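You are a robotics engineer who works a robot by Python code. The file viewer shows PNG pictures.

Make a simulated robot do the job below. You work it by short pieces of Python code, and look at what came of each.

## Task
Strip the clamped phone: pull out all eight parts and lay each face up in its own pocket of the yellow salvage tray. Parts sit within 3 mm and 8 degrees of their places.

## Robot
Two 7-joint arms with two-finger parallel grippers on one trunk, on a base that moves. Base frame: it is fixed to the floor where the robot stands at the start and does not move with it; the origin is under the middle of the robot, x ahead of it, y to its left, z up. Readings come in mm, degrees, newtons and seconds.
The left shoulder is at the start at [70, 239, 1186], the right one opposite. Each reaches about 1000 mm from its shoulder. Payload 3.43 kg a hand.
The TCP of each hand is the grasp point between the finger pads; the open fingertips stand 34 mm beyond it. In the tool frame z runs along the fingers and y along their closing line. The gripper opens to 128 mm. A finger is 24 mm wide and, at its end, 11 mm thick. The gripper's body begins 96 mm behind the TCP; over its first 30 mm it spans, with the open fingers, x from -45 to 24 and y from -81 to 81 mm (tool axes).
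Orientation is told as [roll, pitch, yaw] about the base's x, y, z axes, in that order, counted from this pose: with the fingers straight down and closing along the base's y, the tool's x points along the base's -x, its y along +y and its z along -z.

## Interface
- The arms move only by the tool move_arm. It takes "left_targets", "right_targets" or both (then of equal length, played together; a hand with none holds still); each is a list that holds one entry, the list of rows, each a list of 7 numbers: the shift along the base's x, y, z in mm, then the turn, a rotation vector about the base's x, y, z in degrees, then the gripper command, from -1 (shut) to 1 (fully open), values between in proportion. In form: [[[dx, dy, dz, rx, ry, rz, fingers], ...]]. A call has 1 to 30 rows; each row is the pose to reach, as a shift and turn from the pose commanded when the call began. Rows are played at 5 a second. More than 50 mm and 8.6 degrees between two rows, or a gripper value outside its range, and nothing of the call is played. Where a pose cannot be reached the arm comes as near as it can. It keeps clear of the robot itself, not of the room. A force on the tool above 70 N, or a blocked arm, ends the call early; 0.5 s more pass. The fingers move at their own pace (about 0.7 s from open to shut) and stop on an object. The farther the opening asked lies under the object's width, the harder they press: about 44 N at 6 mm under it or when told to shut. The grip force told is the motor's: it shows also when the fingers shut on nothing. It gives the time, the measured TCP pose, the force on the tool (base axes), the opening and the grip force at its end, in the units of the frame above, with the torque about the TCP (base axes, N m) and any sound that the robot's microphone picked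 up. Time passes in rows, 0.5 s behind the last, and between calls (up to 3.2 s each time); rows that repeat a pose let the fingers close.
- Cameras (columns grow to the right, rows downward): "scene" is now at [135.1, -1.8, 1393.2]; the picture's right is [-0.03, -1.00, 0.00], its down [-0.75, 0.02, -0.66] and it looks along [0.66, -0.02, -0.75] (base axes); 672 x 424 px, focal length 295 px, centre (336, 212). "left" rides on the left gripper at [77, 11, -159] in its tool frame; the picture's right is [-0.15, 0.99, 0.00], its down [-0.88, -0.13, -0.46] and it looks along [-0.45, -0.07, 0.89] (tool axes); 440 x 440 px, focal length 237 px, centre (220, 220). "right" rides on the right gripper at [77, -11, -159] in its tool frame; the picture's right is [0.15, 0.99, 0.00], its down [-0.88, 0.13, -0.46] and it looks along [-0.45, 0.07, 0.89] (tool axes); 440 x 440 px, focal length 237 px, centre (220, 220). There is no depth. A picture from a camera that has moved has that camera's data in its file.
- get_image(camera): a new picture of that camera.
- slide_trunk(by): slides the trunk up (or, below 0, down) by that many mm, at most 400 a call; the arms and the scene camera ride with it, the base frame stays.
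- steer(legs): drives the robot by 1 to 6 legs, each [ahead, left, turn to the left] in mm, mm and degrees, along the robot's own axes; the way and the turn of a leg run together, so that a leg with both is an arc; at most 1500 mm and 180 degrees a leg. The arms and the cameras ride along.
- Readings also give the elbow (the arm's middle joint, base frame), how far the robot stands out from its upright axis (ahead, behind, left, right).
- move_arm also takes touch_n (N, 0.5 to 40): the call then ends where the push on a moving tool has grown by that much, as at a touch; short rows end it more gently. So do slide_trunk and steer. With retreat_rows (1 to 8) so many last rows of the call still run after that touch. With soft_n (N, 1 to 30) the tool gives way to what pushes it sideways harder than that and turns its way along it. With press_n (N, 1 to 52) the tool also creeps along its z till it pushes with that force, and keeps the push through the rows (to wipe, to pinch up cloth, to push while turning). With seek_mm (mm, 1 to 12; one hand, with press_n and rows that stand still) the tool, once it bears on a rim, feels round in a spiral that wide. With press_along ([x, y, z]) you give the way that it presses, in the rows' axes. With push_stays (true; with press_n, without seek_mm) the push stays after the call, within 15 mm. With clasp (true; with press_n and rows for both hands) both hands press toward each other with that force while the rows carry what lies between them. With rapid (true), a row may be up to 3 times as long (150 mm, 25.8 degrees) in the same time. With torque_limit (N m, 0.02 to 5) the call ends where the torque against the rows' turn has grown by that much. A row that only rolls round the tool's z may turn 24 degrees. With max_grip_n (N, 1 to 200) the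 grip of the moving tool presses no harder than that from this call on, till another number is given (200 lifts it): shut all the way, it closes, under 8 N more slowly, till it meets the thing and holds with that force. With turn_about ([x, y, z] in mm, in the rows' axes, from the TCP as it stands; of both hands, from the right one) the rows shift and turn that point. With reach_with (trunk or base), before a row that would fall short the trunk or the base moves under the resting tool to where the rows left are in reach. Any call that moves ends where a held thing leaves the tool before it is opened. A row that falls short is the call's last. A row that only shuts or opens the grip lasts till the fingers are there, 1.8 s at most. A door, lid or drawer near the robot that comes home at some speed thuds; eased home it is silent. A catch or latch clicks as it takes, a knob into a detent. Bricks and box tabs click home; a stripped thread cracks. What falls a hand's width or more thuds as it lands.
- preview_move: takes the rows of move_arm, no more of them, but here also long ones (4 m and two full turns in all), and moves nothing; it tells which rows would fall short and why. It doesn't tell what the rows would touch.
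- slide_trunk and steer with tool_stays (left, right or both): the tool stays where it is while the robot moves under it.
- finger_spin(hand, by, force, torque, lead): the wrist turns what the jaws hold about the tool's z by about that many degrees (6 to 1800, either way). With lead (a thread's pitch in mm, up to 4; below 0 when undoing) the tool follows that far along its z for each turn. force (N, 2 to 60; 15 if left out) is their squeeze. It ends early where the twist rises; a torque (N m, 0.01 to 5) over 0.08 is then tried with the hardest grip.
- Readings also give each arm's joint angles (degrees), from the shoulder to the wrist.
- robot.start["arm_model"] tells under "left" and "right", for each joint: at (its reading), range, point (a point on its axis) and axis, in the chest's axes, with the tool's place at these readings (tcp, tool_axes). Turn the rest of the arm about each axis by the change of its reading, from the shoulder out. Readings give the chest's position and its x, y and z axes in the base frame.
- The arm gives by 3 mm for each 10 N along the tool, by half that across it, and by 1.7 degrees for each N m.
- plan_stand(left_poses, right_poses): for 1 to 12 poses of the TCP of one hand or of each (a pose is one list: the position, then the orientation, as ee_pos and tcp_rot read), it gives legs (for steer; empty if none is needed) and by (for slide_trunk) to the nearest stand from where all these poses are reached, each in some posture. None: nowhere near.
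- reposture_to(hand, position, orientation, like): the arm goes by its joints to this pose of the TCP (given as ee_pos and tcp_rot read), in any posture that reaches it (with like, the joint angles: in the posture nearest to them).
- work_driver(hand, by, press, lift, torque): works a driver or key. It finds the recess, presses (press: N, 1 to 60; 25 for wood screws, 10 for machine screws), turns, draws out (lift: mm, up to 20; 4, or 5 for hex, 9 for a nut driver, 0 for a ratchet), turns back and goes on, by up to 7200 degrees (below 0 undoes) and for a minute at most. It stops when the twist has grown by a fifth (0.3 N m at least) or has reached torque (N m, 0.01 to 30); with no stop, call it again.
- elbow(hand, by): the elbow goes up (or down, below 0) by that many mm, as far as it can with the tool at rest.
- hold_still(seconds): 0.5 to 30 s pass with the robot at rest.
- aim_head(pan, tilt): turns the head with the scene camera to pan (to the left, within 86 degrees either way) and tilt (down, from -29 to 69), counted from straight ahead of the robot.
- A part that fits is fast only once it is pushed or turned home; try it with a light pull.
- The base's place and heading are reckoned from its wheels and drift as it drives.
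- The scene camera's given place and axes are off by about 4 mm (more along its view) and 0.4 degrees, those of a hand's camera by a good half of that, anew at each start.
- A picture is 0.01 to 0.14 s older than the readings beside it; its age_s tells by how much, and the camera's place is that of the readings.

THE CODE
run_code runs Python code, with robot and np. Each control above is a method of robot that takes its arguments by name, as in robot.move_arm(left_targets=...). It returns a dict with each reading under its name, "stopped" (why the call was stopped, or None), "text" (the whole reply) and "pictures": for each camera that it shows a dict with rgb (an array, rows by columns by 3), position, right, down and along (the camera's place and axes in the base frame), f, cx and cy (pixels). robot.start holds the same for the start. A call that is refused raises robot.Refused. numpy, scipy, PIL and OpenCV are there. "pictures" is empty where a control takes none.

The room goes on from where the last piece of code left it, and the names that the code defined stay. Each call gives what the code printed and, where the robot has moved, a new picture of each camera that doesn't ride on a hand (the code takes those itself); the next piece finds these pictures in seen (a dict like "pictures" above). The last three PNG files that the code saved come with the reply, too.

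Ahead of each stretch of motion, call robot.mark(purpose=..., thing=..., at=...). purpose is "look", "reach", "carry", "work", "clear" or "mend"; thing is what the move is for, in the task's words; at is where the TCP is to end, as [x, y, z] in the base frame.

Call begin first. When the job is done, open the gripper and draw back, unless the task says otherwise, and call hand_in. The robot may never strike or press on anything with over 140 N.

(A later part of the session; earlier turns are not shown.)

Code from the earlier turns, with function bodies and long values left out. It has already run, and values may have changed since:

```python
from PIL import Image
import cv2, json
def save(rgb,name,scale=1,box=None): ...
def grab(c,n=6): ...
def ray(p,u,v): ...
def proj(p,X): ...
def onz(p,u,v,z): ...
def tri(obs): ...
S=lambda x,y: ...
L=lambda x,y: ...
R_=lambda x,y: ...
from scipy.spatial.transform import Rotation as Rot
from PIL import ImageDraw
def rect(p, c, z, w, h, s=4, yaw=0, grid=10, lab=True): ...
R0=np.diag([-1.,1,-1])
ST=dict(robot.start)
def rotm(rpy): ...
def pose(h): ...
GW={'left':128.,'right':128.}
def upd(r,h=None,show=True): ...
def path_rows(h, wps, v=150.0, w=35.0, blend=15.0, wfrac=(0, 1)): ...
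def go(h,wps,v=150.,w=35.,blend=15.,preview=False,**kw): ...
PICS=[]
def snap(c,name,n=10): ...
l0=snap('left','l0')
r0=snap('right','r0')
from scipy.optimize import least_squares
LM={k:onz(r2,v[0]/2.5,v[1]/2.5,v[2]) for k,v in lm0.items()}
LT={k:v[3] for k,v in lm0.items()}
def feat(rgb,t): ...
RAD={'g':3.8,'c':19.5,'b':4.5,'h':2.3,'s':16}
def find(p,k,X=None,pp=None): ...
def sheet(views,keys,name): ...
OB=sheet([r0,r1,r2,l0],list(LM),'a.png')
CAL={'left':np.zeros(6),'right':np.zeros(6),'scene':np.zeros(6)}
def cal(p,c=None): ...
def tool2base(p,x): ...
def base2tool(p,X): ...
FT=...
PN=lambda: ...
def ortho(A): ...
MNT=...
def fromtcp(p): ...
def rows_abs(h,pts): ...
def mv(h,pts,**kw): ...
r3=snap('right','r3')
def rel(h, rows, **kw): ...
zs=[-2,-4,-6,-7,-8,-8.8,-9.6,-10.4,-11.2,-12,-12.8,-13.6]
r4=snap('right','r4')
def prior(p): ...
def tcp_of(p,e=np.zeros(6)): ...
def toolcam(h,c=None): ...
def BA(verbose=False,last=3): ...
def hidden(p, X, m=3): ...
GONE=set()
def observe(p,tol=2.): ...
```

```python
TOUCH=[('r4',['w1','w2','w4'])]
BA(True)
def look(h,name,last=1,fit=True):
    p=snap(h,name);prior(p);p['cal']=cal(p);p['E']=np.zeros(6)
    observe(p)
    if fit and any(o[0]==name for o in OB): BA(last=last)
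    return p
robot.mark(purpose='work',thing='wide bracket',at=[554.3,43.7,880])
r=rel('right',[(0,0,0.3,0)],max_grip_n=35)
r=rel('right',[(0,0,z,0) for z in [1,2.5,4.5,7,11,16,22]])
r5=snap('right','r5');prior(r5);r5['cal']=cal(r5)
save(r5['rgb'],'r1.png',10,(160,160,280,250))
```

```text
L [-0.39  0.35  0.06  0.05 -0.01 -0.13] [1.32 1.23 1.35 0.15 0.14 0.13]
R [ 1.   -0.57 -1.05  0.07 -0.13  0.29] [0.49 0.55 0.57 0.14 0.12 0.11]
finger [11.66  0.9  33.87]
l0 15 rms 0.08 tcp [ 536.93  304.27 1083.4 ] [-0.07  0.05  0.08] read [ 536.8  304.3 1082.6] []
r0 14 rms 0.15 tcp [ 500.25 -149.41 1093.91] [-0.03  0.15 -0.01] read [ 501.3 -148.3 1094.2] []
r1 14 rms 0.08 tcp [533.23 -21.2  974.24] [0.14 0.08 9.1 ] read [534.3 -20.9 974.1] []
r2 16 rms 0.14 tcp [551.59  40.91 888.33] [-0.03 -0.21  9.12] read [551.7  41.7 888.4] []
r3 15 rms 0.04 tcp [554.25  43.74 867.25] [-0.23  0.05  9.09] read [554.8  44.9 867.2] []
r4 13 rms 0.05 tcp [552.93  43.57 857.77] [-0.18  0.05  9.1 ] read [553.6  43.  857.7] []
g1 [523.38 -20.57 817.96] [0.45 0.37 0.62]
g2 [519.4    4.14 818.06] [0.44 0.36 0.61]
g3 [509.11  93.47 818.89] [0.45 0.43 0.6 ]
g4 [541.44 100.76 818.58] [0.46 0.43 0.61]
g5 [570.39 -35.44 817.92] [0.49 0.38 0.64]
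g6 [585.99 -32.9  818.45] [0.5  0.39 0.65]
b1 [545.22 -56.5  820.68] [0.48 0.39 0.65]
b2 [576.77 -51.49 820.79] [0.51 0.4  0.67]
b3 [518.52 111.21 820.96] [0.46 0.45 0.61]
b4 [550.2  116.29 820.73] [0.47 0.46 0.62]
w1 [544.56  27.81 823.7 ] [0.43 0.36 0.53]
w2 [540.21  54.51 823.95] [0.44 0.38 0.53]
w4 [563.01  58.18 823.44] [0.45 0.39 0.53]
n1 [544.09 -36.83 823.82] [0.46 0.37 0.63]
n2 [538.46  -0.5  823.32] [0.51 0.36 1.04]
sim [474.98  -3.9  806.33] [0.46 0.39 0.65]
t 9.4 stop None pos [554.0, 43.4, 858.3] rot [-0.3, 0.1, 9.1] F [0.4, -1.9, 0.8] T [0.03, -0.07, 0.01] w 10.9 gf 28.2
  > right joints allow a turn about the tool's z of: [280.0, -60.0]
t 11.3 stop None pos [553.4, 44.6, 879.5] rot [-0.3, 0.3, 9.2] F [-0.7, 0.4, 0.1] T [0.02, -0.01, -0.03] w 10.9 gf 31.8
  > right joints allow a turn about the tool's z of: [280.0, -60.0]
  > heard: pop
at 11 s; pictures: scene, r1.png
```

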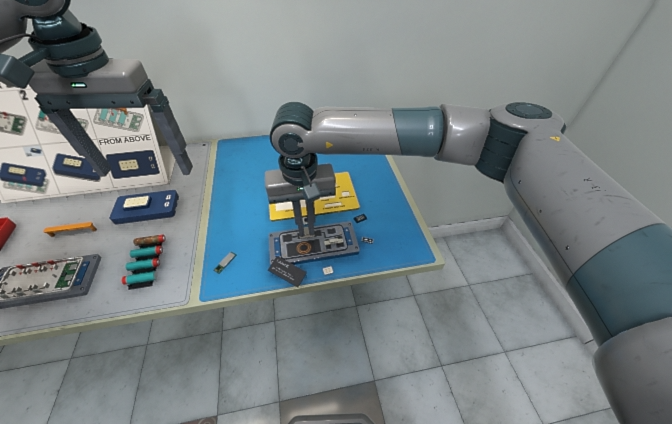

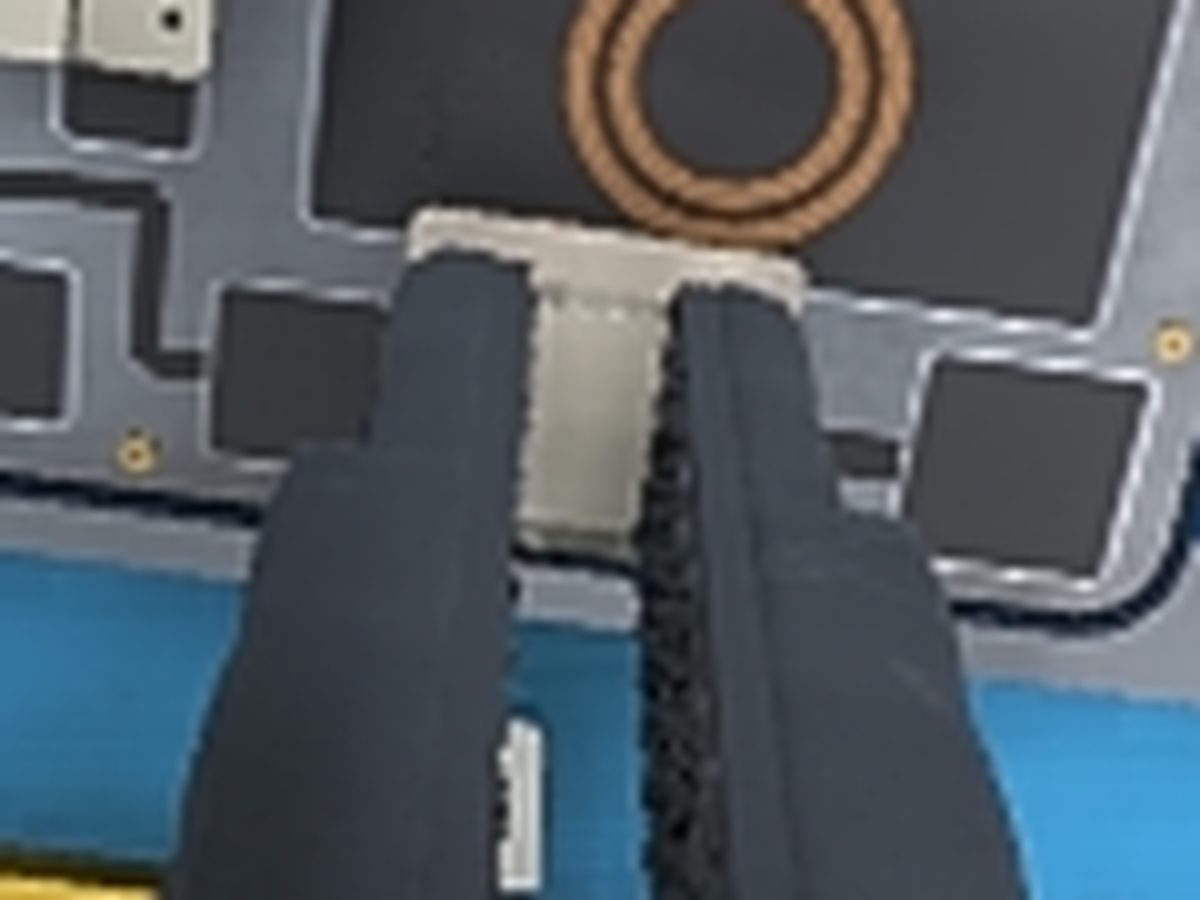

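```python
GONE|={'w1','w2','w3','w4'}
observe(r5);BA(last=1)
def tile(ims,name,cols=2):
    w=max(i.width for i in ims);h=max(i.height for i in ims);rows=(len(ims)+cols-1)//cols
    o=Image.new('RGB',(w*cols,h*rows))
    for i,m in enumerate(ims): o.paste(m,((i%cols)*w,(i//cols)*h))
    o.save(name)
rect(r0['cal'],(717,35),808,260,170,s=5,yaw=9.1).save('a.png')
rect(l0['cal'],(717,35),808,260,170,s=5,yaw=9.1).save('b.png')
def inhand(p,z=34,w=60,h=50,s=14):
    tc=toolcam(p['cam']);F=R0
    q=dict(tc);q['rgb']=p['rgb']
    for k in ['position','right','down','along']: q[k]=F@tc[k]
    return q
rect(inhand(r5),(0,0),-34.4,60,50,s=14,grid=5).save('c.png')
```

```text
r5 13 rms 0.05 tcp [553.58  44.34 880.13] [-0.36  0.28  9.13] read [553.4  44.6 879.5] []
at 11 s; pictures: a.png, b.png, c.png
```

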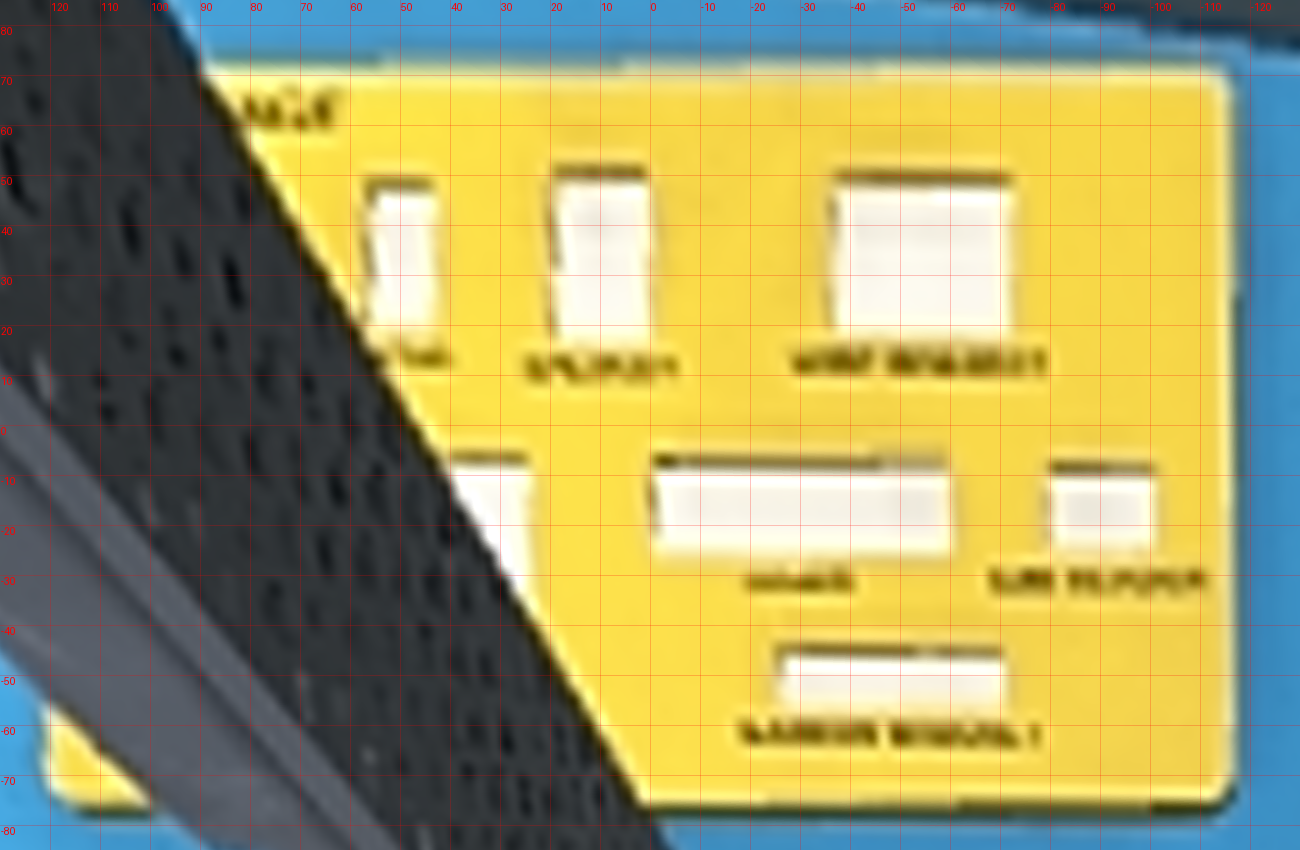

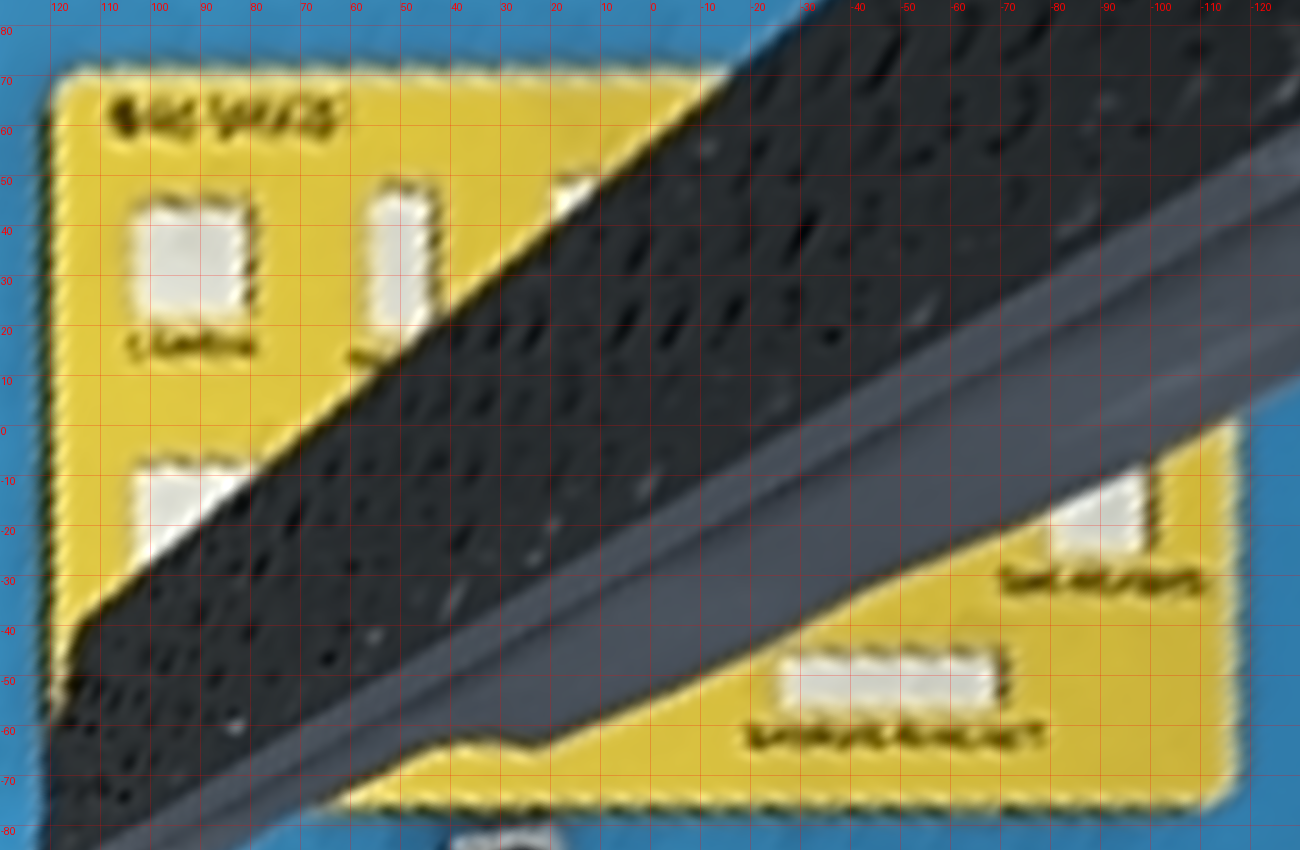

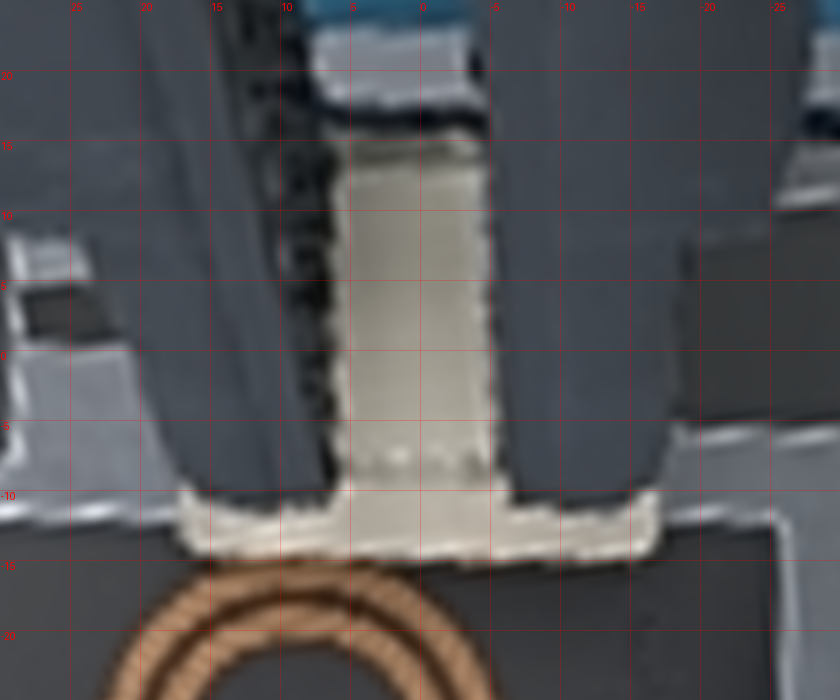

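```python
robot.mark(purpose='carry',thing='wide bracket',at=[758,-13.4,842])
go('right',[([650,17,892],None,None),([758,-13.4,886],[0,0,8.9],0)],v=170)
r6=look('right','r6')
save(r6['rgb'],'a.png',2.5)
rect(r6['cal'],(717,35),808,260,170,s=5,yaw=9.1).save('b.png')
rect(r6['cal'],(758.5,-13.4),808,70,60,s=14,yaw=8.9,grid=5).save('c.png')
```

```text
t 13.6 stop None pos [759.4, -14.6, 888.3] rot [0.1, -0.3, 9.1] F [1.0, 0.5, -0.4] T [-0.01, 0.0, 0.0] w 10.8 gf 31.7
  > right joints allow a turn about the tool's z of: [320.0, -20.0]
at 14 s; pictures: scene, a.png, b.png, c.png
```

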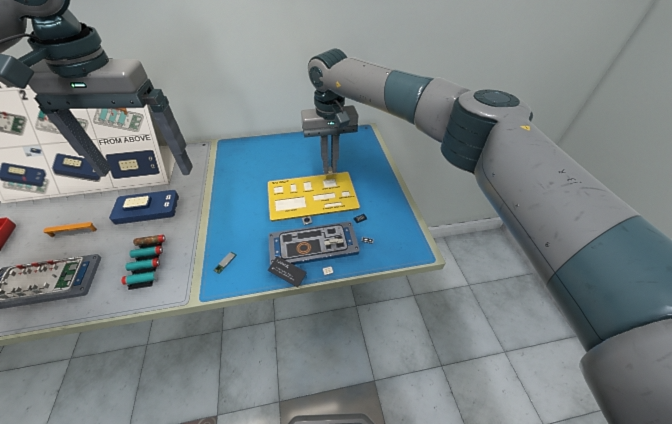

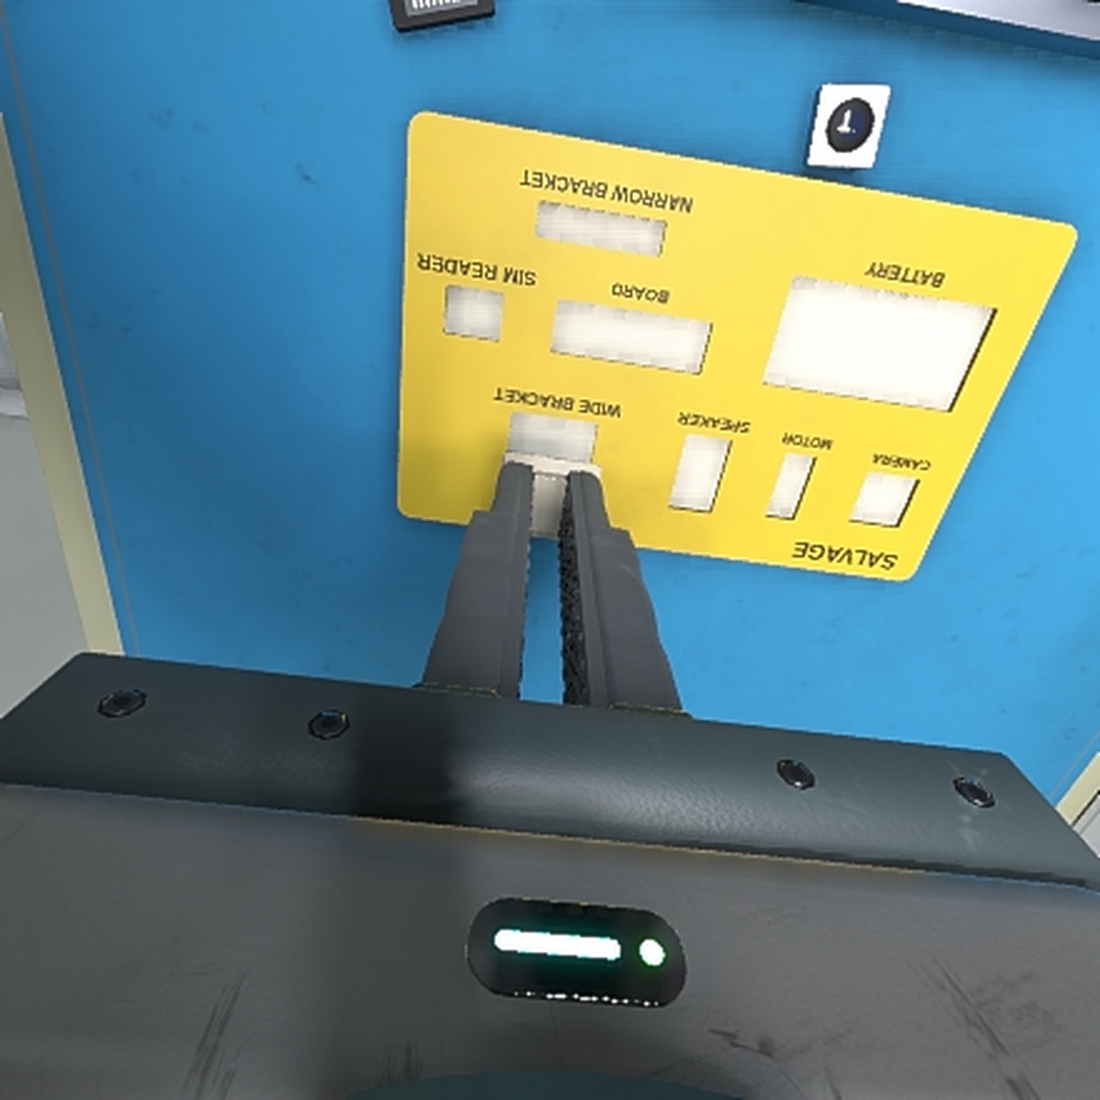

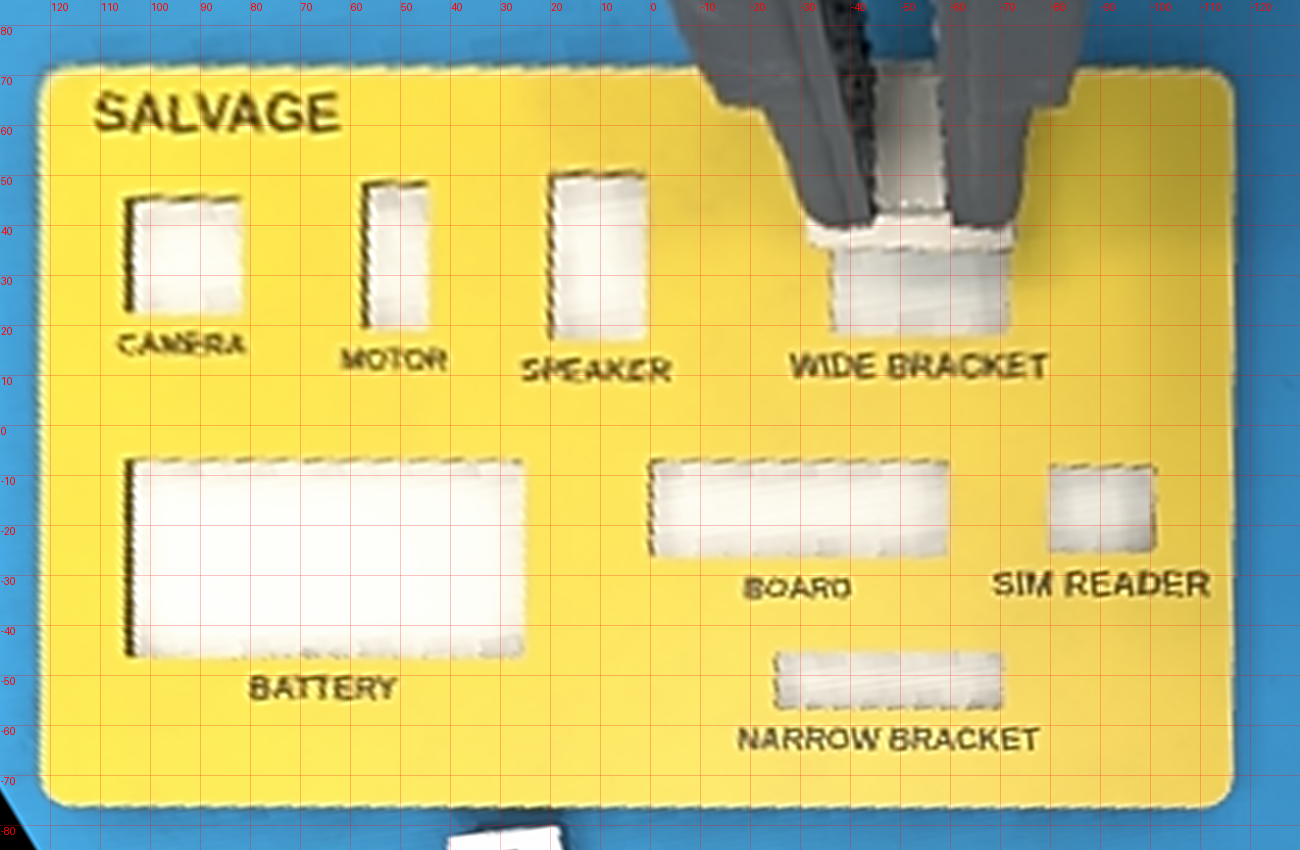

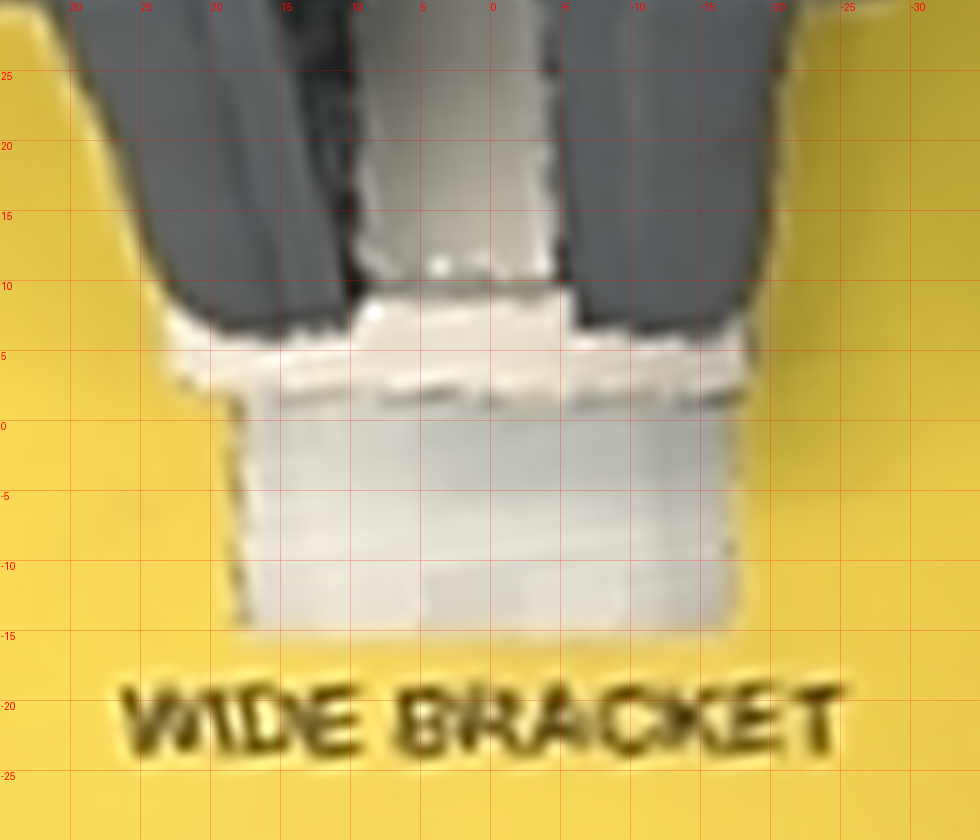

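```python
TC0=np.array([717.,35.]);TY=9.1;TZ=808.
def t2b(a,b,z=TZ):
    t=np.radians(TY);return np.array([TC0[0]+a*np.cos(t)-b*np.sin(t),TC0[1]+a*np.sin(t)+b*np.cos(t),z])
REF=dict(r6['cal'])
def rarr(p,c,z,w,h,s,yaw): return np.asarray(rect(p,c,z,w,h,s=s,yaw=yaw,grid=0)).astype(np.float32)
TP={'t1':(62.5,100,24,12),'t2':(62.5,73,24,12),'t3':(16,93.5,30,9),'t4':(13,51,26,9),'t5':(11,11,34,9),'t6':(12,-38,24,9),'t7':(12,-68,26,9),
't8':(-52.7,65.5,34,9),'t9':(-32.5,-29.5,26,9),'t10':(-31.7,-78,22,9),'t11':(-31.7,-102,22,9),'t12':(-62.8,-29,26,9),'t13':(-62.8,-67,26,9)}
TEM={}
for k,(a,b,w,h) in TP.items():
    LM[k]=t2b(a,b);LT[k]='t';RAD['t']=5
    TEM[k]=(cv2.GaussianBlur(rarr(REF,LM[k],TZ,w+8,h+8,4,TY)[...,0],(0,0),2)[16:-16,16:-16],w,h)
def findt(p,k):
    T,w,h=TEM[k];X=LM[k];t=np.radians(TY);ea=np.array([np.cos(t),np.sin(t),0]);eb=np.array([-np.sin(t),np.cos(t),0])
    for sa in(-1,1):
        for sb in(-1,-.5,0,.5,1):
            Y=X+sa*ea*h/2+sb*eb*w/2;uv=proj(p['cal'],Y)
            if hidden(p,Y,1) or uv.min()<3 or uv.max()>437: return None
    I=cv2.GaussianBlur(rarr(p['cal'],X,X[2],w+8,h+8,4,TY)[...,0],(0,0),2)
    m=cv2.matchTemplate(I,T,cv2.TM_CCOEFF_NORMED);i,j=np.unravel_index(m.argmax(),m.shape)
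    if m.max()<.8 or min(i,j)==0 or max(i,j)==32: return None
    sub=lambda a,b,c:(a-c)/(2*(a-2*b+c))
    di=i+sub(*m[i-1:i+2,j])-16;dj=j+sub(*m[i,j-1:j+2])-16
    return proj(p['cal'],X-ea*di/4-eb*dj/4)
def observe(p,tol=2.5,only=None):
    for k in LM:
        if k in GONE or (only and LT[k]!=only): continue
        if LT[k]=='t': uv=findt(p,k);tl=6
        else:
            if hidden(p,LM[k],RAD[LT[k]]): continue
            uv=find(p,k,pp=p['cal']);tl=tol
        if uv is not None and np.linalg.norm(uv-proj(p['cal'],LM[k]))<tl: OB[(p['name'],k)]=uv
for p in PICS:
    if p['cam']!='scene': observe(p,only='t')
BA(True)
# pocket edges in the reference view
PK0={'camera':(22,46,81.5,105.5),'motor':(19,49,44,58),'speaker':(17,51,.8,20.8),'wide':(18,50,-71.8,-35.8),'battery':(-46.5,-6.5,25.3,105.3),'board':(-26.5,-6.5,-59.5,.5),'sim':(-25.5,-7.5,-101,-79),'narrow':(-57,-45,-70.5,-24.5)}
ims=[]
for k,(a0,a1,b0,b1) in PK0.items():
    s=7 if k!='battery' else 5
    im=rect(REF,t2b((a0+a1)/2,(b0+b1)/2),TZ,460/s,300/s,s=s,yaw=TY,grid=0);d=ImageDraw.Draw(im)
    d.rectangle([im.width/2-(b1-b0)/2*s,im.height/2-(a1-a0)/2*s,im.width/2+(b1-b0)/2*s,im.height/2+(a1-a0)/2*s],outline='red');ims.append(im)
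tile(ims,'a.png',3)
```

```text
L [-0.23  0.14 -0.57  0.    0.01 -0.13] [1.27 1.19 1.12 0.14 0.14 0.12]
R [ 1.1  -0.83 -1.04 -0.   -0.15  0.25] [0.45 0.48 0.54 0.12 0.11 0.1 ]
finger [11.66  0.89 33.86]
l0 17 rms 0.07 tcp [ 536.91  304.29 1083.44] [-0.07  0.05  0.08] read [ 536.8  304.3 1082.6] []
r0 19 rms 0.15 tcp [ 500.22 -149.23 1093.82] [-0.01  0.17  0.01] read [ 501.3 -148.3 1094.2] []
r1 16 rms 0.08 tcp [533.15 -21.11 974.35] [0.14 0.08 9.1 ] read [534.3 -20.9 974.1] []
r2 17 rms 0.14 tcp [551.59  40.98 888.5 ] [-0.03 -0.22  9.12] read [551.7  41.7 888.4] []
r3 16 rms 0.04 tcp [554.29  43.81 867.43] [-0.22  0.04  9.1 ] read [554.8  44.9 867.2] []
r4 14 rms 0.05 tcp [553.    43.63 857.92] [-0.17  0.06  9.1 ] read [553.6  43.  857.7] []
r5 14 rms 0.05 tcp [553.58  44.33 880.24] [-0.37  0.26  9.12] read [553.4  44.6 879.5] []
r6 8 rms 0.03 tcp [759.86 -14.03 888.15] [ 0.05 -0.31  9.15] read [759.4 -14.6 888.3] []
g1 [523.48 -20.49 818.15] [0.4  0.33 0.58]
g2 [519.48   4.2  818.22] [0.4  0.33 0.58]
g3 [509.18  93.54 818.92] [0.41 0.38 0.57]
g4 [541.51 100.84 818.63] [0.41 0.38 0.57]
g5 [570.49 -35.34 818.18] [0.43 0.33 0.59]
g6 [586.08 -32.79 818.72] [0.44 0.33 0.6 ]
b1 [545.31 -56.39 820.93] [0.42 0.35 0.6 ]
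b2 [576.85 -51.35 821.08] [0.44 0.35 0.62]
b3 [518.57 111.29 820.98] [0.41 0.4  0.57]
b4 [550.24 116.41 820.78] [0.42 0.4  0.57]
w1 [544.63  27.89 823.86] [0.39 0.32 0.49]
w2 [540.28  54.58 824.07] [0.4  0.33 0.5 ]
w4 [563.08  58.27 823.58] [0.41 0.34 0.5 ]
n1 [544.17 -36.76 824.07] [0.41 0.33 0.58]
n2 [538.54  -0.44 823.5 ] [0.46 0.32 1.  ]
sim [475.09  -3.85 806.45] [0.42 0.36 0.61]
t3 [717.72 128.24 809.33] [0.57 0.55 0.71]
t5 [725.86  46.68 809.43] [0.6  0.57 1.21]
t6 [734.43  -1.24 810.11] [0.63 0.46 1.22]
t8 [654.91  89.78 809.61] [0.49 0.43 0.69]
t9 [689.66   0.12 809.54] [0.5  0.39 0.79]
t10 [698.1  -47.23 809.03] [0.52 0.41 0.97]
t12 [659.92  -4.24 809.48] [0.46 0.36 0.62]
t13 [665.9  -41.34 809.44] [0.49 0.37 0.65]
at 14 s; pictures: a.png
```

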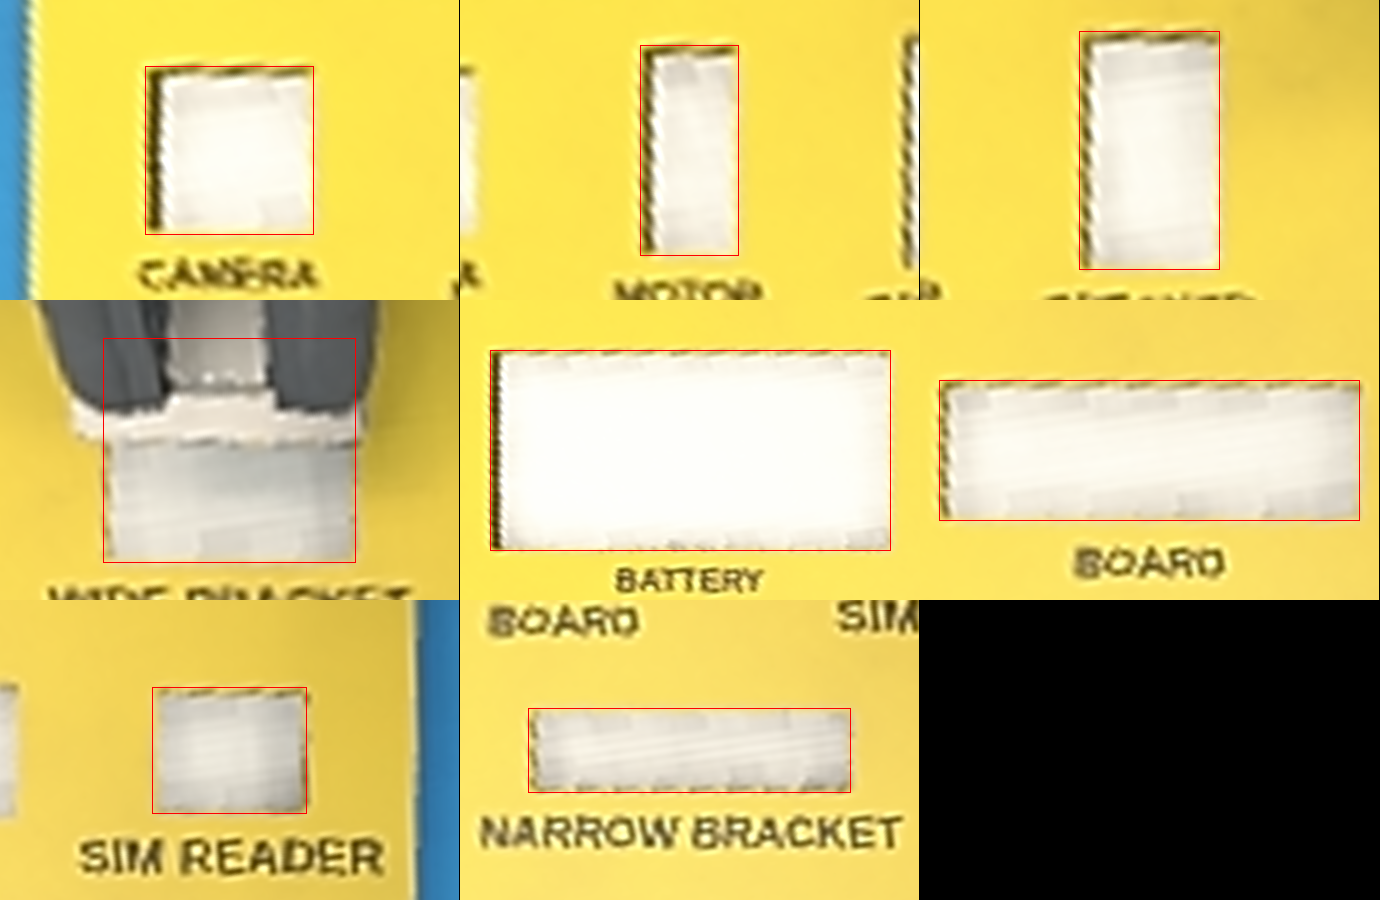

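```python
PKUV={k:np.array([proj(REF,t2b(a,b)) for a,b in[(a0,b0),(a0,b1),(a1,b1),(a1,b0)]]) for k,(a0,a1,b0,b1) in PK0.items()}
for k,(a,b,w,h) in TP.items(): OB[('r6',k)]=proj(REF,t2b(a,b))
def trayz(): return np.median([LM[k][2] for k in TP if sum(1 for o in OB if o[1]==k)>=2])
def pocket(k):
    C=np.array([onz(r6['cal'],u,v,trayz()) for u,v in PKUV[k]]);d=C[1]-C[0]
    return C.mean(0),np.degrees(np.arctan2(-d[0],d[1])),np.linalg.norm(C[3]-C[0]),np.linalg.norm(d)
def BA(verbose=False,last=1):
    keys=[k for k in LM if sum(1 for o in OB if o[1]==k)>=(2 if LT[k]!='t' else 1)];pn=PN()
    names=[p['name'] for p in PICS if any(o[0]==p['name'] for o in OB)]
    idx={n:[keys.index(k) for (m,k) in OB if m==n and k in keys] for n in names}
    UV={n:np.array([uv for (m,k),uv in OB.items() if m==n and k in keys]).reshape(-1,2) for n in names}
    nk=len(keys);o=15+3*nk;ti=[i for i,k in enumerate(keys) if LT[k]=='t']
    x=np.r_[CAL['left'],CAL['right'],11.7,.8,34,np.concatenate([LM[k] for k in keys]),np.concatenate([pn[n].get('E',np.zeros(6)) for n in names])]
    N=len(x);co={'left':0,'right':6}
    for it in range(6):
        H=np.zeros((N,N));g=np.zeros(N);D={}
        def add(f,ids,rob=False):
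            ids=np.array(ids);v=x[ids];r=np.atleast_1d(f(v));J=np.stack([(np.atleast_1d(f(v+1e-4*e))-r)/1e-4 for e in np.eye(len(ids))],1)
            w=1/np.sqrt(1+(r/2)**2) if rob else np.ones_like(r)
            H[np.ix_(ids,ids)]+=J.T@(J*w[:,None]);g[ids]+=J.T@(r*w);return r
        for j,n in enumerate(names):
            p=pn[n];c=co[p['cam']]
            ids=list(range(c,c+6))+list(range(o+6*j,o+6*j+6))+[15+3*i+a for i in idx[n] for a in range(3)]
            D[n]=add(lambda v:(proj(cal(p,v[:6]+v[6:12]),v[12:].reshape(-1,3))-UV[n]).ravel()/.12,ids,True).reshape(-1,2)*.12
            add(lambda v:v/np.array([.5]*3+[.08]*3),range(o+6*j,o+6*j+6))
        for n,sx,sy,u,vv in FT:
            p=pn[n];c=co[p['cam']]
            add(lambda v:(proj(toolcam(p['cam'],v[:6]),[v[6]*sx,sy*(p['w']/2+v[7]),v[8]])-[u,vv])/.4,list(range(c,c+6))+[12,13,14],True)
        add(lambda v:(v-np.r_[np.zeros(12),12,0,34])/np.array(([1.8]*3+[.2]*3)*2+[1,.7,.5]),range(15))
        add(lambda v:(v-v.mean())/.1,[15+3*i+2 for i in ti])
        for n,ks in TOUCH:
            j=names.index(n);add(lambda v:(tcp_of(pn[n],v[:6])[0][2]-34-v[6:].mean())/.3,list(range(o+6*j,o+6*j+6))+[15+3*keys.index(k)+2 for k in ks])
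        x=x-np.linalg.solve(H+1e-6*np.eye(N),g)
    sd=np.sqrt(np.diag(np.linalg.inv(H+1e-6*np.eye(N))))
    CAL['left'],CAL['right']=x[:6],x[6:12]
    for i,k in enumerate(keys): LM[k]=x[15+3*i:18+3*i]
    E=dict(zip(names,x[o:].reshape(-1,6)))
    for p in PICS:
        p['E']=E.get(p['name'],np.zeros(6));p['cal']=cal(p,CAL[p['cam']]+p['E'])
    if verbose: print('L',x[:6],sd[:6]);print('R',x[6:12],sd[6:12]);print('finger',x[12:15],'trayz',trayz())
    for n in names[-last:]: print(n,len(idx[n]),'rms',np.sqrt(np.mean(D[n]**2)).round(2),'tcp',*tcp_of(pn[n],E[n]),'read',pn[n]['tcp'],[(keys[i],e) for i,e in zip(idx[n],D[n]) if np.abs(e).max()>.6])
BA(True,8)
for k in PK0: print(k,*pocket(k))
def true(p): return tcp_of(p,p['E'])
def fix(p):
    # use the pose found from the picture as the present pose
    t,r=true(p);ST[p['cam']+'_ee_pos']=t;ST[p['cam']+'_tcp_rot']=r
def Rz(a): return rotm([0,0,a])
fix(r6)
c,yw,_,_=pocket('wide');tg=c-Rz(yw).apply([.5,.1,0]);print(tg)
go('right',[([tg[0],tg[1],850.5],[0,0,yw],0)],v=70)
r7=look('right','r7')
rect(r7['cal'],c,c[2],70,60,s=14,yaw=yw,grid=5).save('b.png')
rect(inhand(r7),(0,0),-34.4,60,50,s=14,grid=5).save('c.png')
```

```text
L [-0.32  0.01 -0.7  -0.02  0.02 -0.13] [1.16 1.1  1.03 0.13 0.13 0.11]
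R [ 1.16 -0.84 -1.05 -0.01 -0.16  0.24] [0.35 0.43 0.49 0.1  0.08 0.09]
finger [11.66  0.88 33.84] trayz 809.4054219153608
l0 17 rms 0.08 tcp [ 536.91  304.29 1083.45] [-0.07  0.04  0.08] read [ 536.8  304.3 1082.6] []
r0 19 rms 0.1 tcp [ 500.23 -149.17 1093.81] [-0.01  0.17  0.  ] read [ 501.3 -148.3 1094.2] []
r1 16 rms 0.08 tcp [533.14 -21.11 974.37] [0.14 0.08 9.09] read [534.3 -20.9 974.1] []
r2 17 rms 0.05 tcp [551.61  40.97 888.45] [-0.02 -0.21  9.13] read [551.7  41.7 888.4] []
r3 16 rms 0.04 tcp [554.3  43.8 867.4] [-0.23  0.04  9.1 ] read [554.8  44.9 867.2] []
r4 14 rms 0.05 tcp [553.01  43.61 857.89] [-0.17  0.06  9.1 ] read [553.6  43.  857.7] []
r5 14 rms 0.05 tcp [553.58  44.33 880.21] [-0.37  0.26  9.12] read [553.4  44.6 879.5] []
r6 13 rms 0.02 tcp [759.93 -14.03 888.17] [ 0.05 -0.32  9.15] read [759.4 -14.6 888.3] []
camera [735.43 131.04 809.41] 9.188249848075419 23.81521789993339 23.773636423759598
motor [742.15  89.47 809.41] 9.187139927044655 29.77622004604695 13.87526168362538
speaker [748.52  50.12 809.41] 9.1864000060525 33.755787818626594 19.831802050441986
wide [758.76 -13.15 809.41] 9.186769963912292 31.785046948528255 35.72726960476593
battery [680.65  93.83 809.41] 9.162918475363243 39.67220669694184 79.23565288544711
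board [705.42   2.66 809.41] 9.170311940903687 19.849781760029494 59.507907048354284
sim [714.99 -56.6  809.41] 9.17068166949674 17.869590053736356 21.836761553923452
narrow [674.47 -20.42 809.41] 9.159037749382097 11.904859772302075 45.6234108279645
[758.28 -13.33 809.41]
t 15.1 stop None pos [758.3, -13.3, 849.1] rot [0.2, 0.3, 9.2] F [-0.6, -0.5, -0.6] T [-0.01, -0.01, 0.03] w 10.8 gf 31.7
  > right joints allow a turn about the tool's z of: [320.0, -20.0]
r7 13 rms 0.02 tcp [758.02 -13.5  850.03] [0.14 0.28 9.14] read [758.3 -13.3 849.1] []
at 15 s; pictures: scene, b.png, c.png
```

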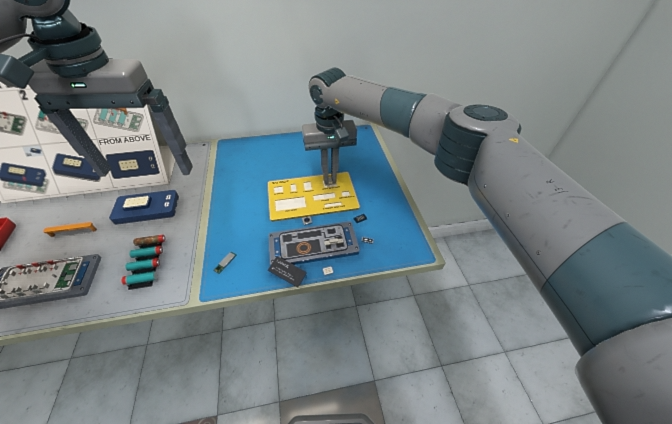

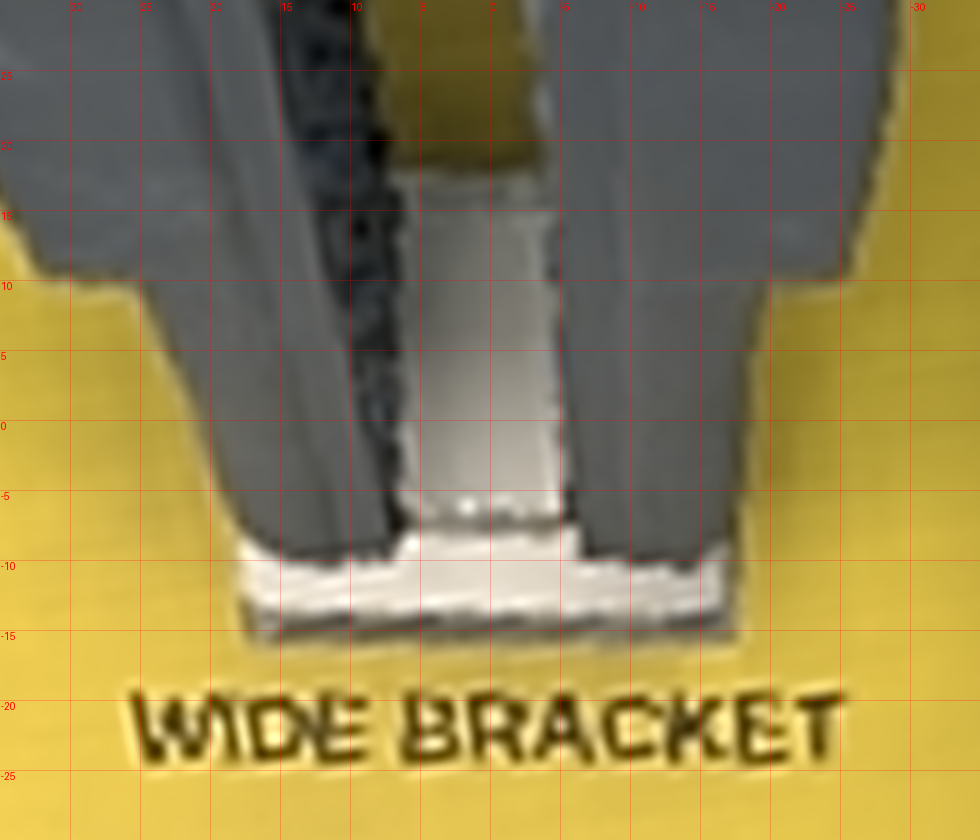

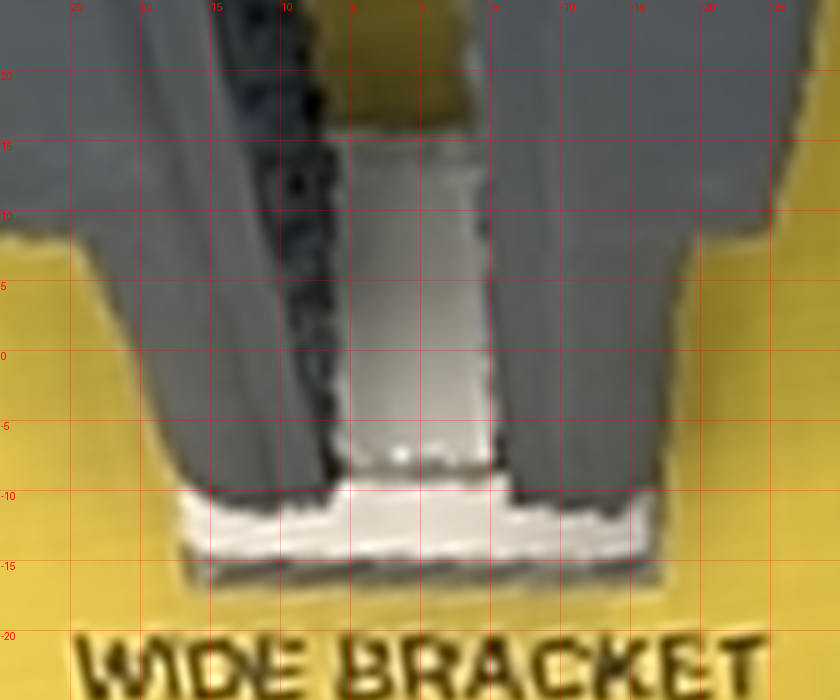

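```python
zs=[-1.5,-3,-4,-5,-6,-6.8,-7.6,-8.4,-9.2,-10,-10.8,-11.5]
r=rel('right',[(.4,.1,z,0) for z in zs],touch_n=2)
r8=look('right','r8')
rect(r8['cal'],c,c[2],70,60,s=14,yaw=yw,grid=5).save('b.png')
```

```text
t 17.7 stop stopped in row 11 (right hand): the force on the tool changed by as much as was asked; the commanded pose now lies on the row's line, as far along as the tool got pos [757.3, -13.1, 840.7] rot [0.2, 0.2, 9.2] F [0.0, -0.1, -0.1] T [0.01, 0.0, -0.02] w 10.8 gf 31.8
  > right joints allow a turn about the tool's z of: [320.0, -20.0]
  > stopped in row 11 (right hand): the force on the tool changed by as much as was asked; the commanded pose now lies on the row's line, as far along as the tool got
r8 13 rms 0.02 tcp [757.45 -13.23 841.57] [0.16 0.19 9.15] read [757.3 -13.1 840.7] []
at 18 s; pictures: scene, b.png
```

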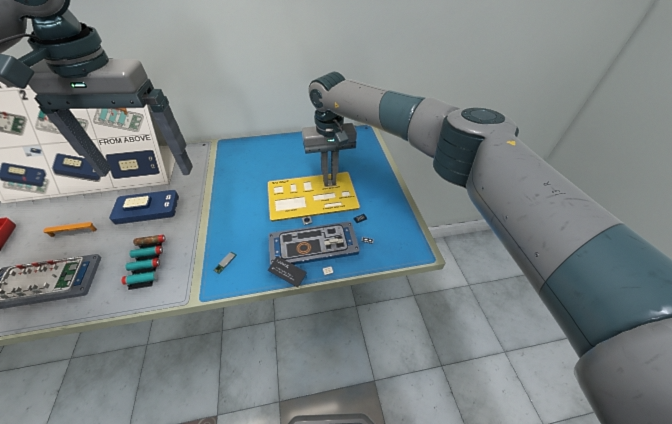

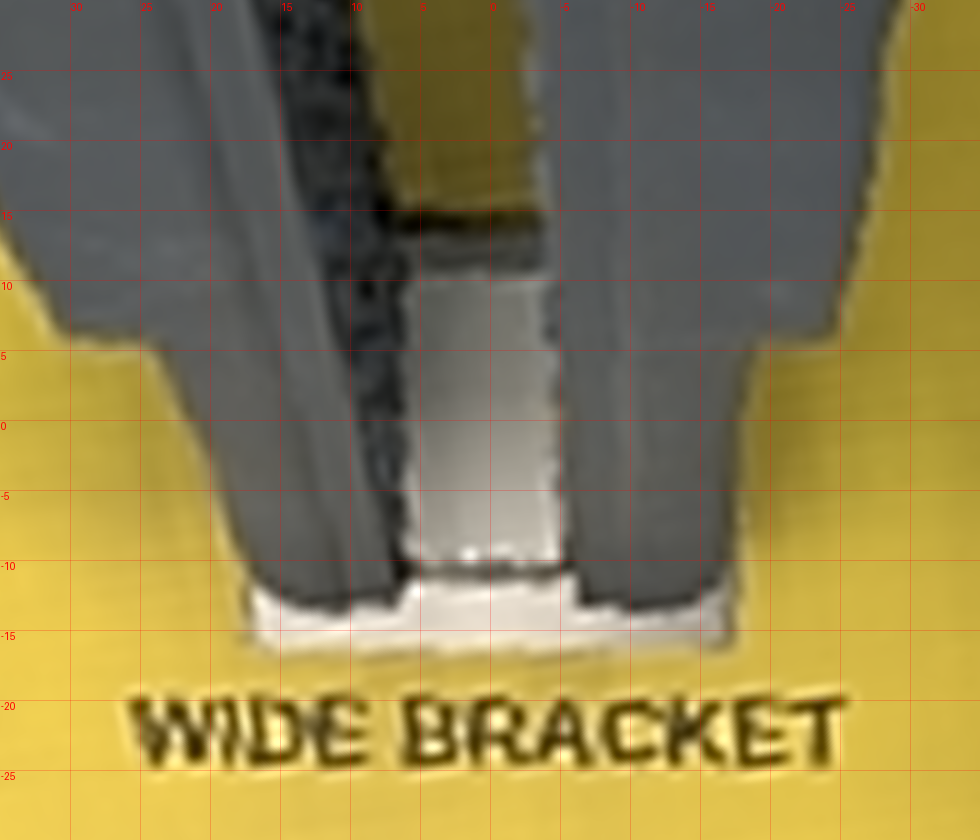

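```python
robot.mark(purpose='clear',thing='wide bracket',at=[757.5,-13.2,880])
r=rel('right',[(0,0,0.2,14.2)])
fix(r8)
go('right',[([757.5,-13.2,856],None,14.2),([750,-13.4,884],None,30)],v=90,blend=6)
r9=look('right','r9')
rect(r9['cal'],c,c[2],70,60,s=14,yaw=yw,grid=5).save('a.png')
nb=(LM['n1']+LM['n2'])/2;print(nb)
robot.mark(purpose='reach',thing='narrow bracket',at=[nb[0],nb[1],859.6])
fix(r9)
go('right',[([nb[0]+10,nb[1],886],[0,0,9.1],30),([nb[0],nb[1],871],[0,0,9.1],30)],v=170,blend=12)
r10=look('right','r10')
rect(r10['cal'],nb,823.8,70,60,s=14,yaw=9.1,grid=5).save('b.png')
s=robot.get_image(camera='scene')['pictures']['scene'];save(s['rgb'],'c.png',10,(260,160,370,230))
```

```text
t 18.6 stop None pos [758.2, -14.1, 843.2] rot [0.0, 0.2, 9.1] F [0.7, 0.3, 3.6] T [-0.1, -0.05, -0.02] w 14.7 gf 0.8
  > right joints allow a turn about the tool's z of: [320.0, -20.0]
t 20.3 stop None pos [749.1, -13.4, 882.8] rot [-0.2, 0.3, 9.0] F [-0.8, -0.3, 0.2] T [-0.01, 0.04, 0.0] w 30.4 gf 0.1
  > right joints allow a turn about the tool's z of: [310.0, -30.0]
r9 13 rms 0.04 tcp [748.6  -13.62 883.2 ] [-0.15  0.31  9.16] read [749.1 -13.4 882.8] []
[541.23 -18.52 823.64]
t 22.6 stop None pos [542.8, -19.0, 871.0] rot [0.1, -0.4, 9.1] F [0.1, -0.3, 0.0] T [0.03, -0.01, -0.02] w 30.4 gf 0.0
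  > right joints allow a turn about the tool's z of: [280.0, -70.0]
r10 8 rms 0.07 tcp [542.4  -19.96 871.3 ] [ 0.11 -0.41  9.04] read [542.8 -19.  871. ] []
at 23 s; pictures: scene, a.png, b.png, c.png
```

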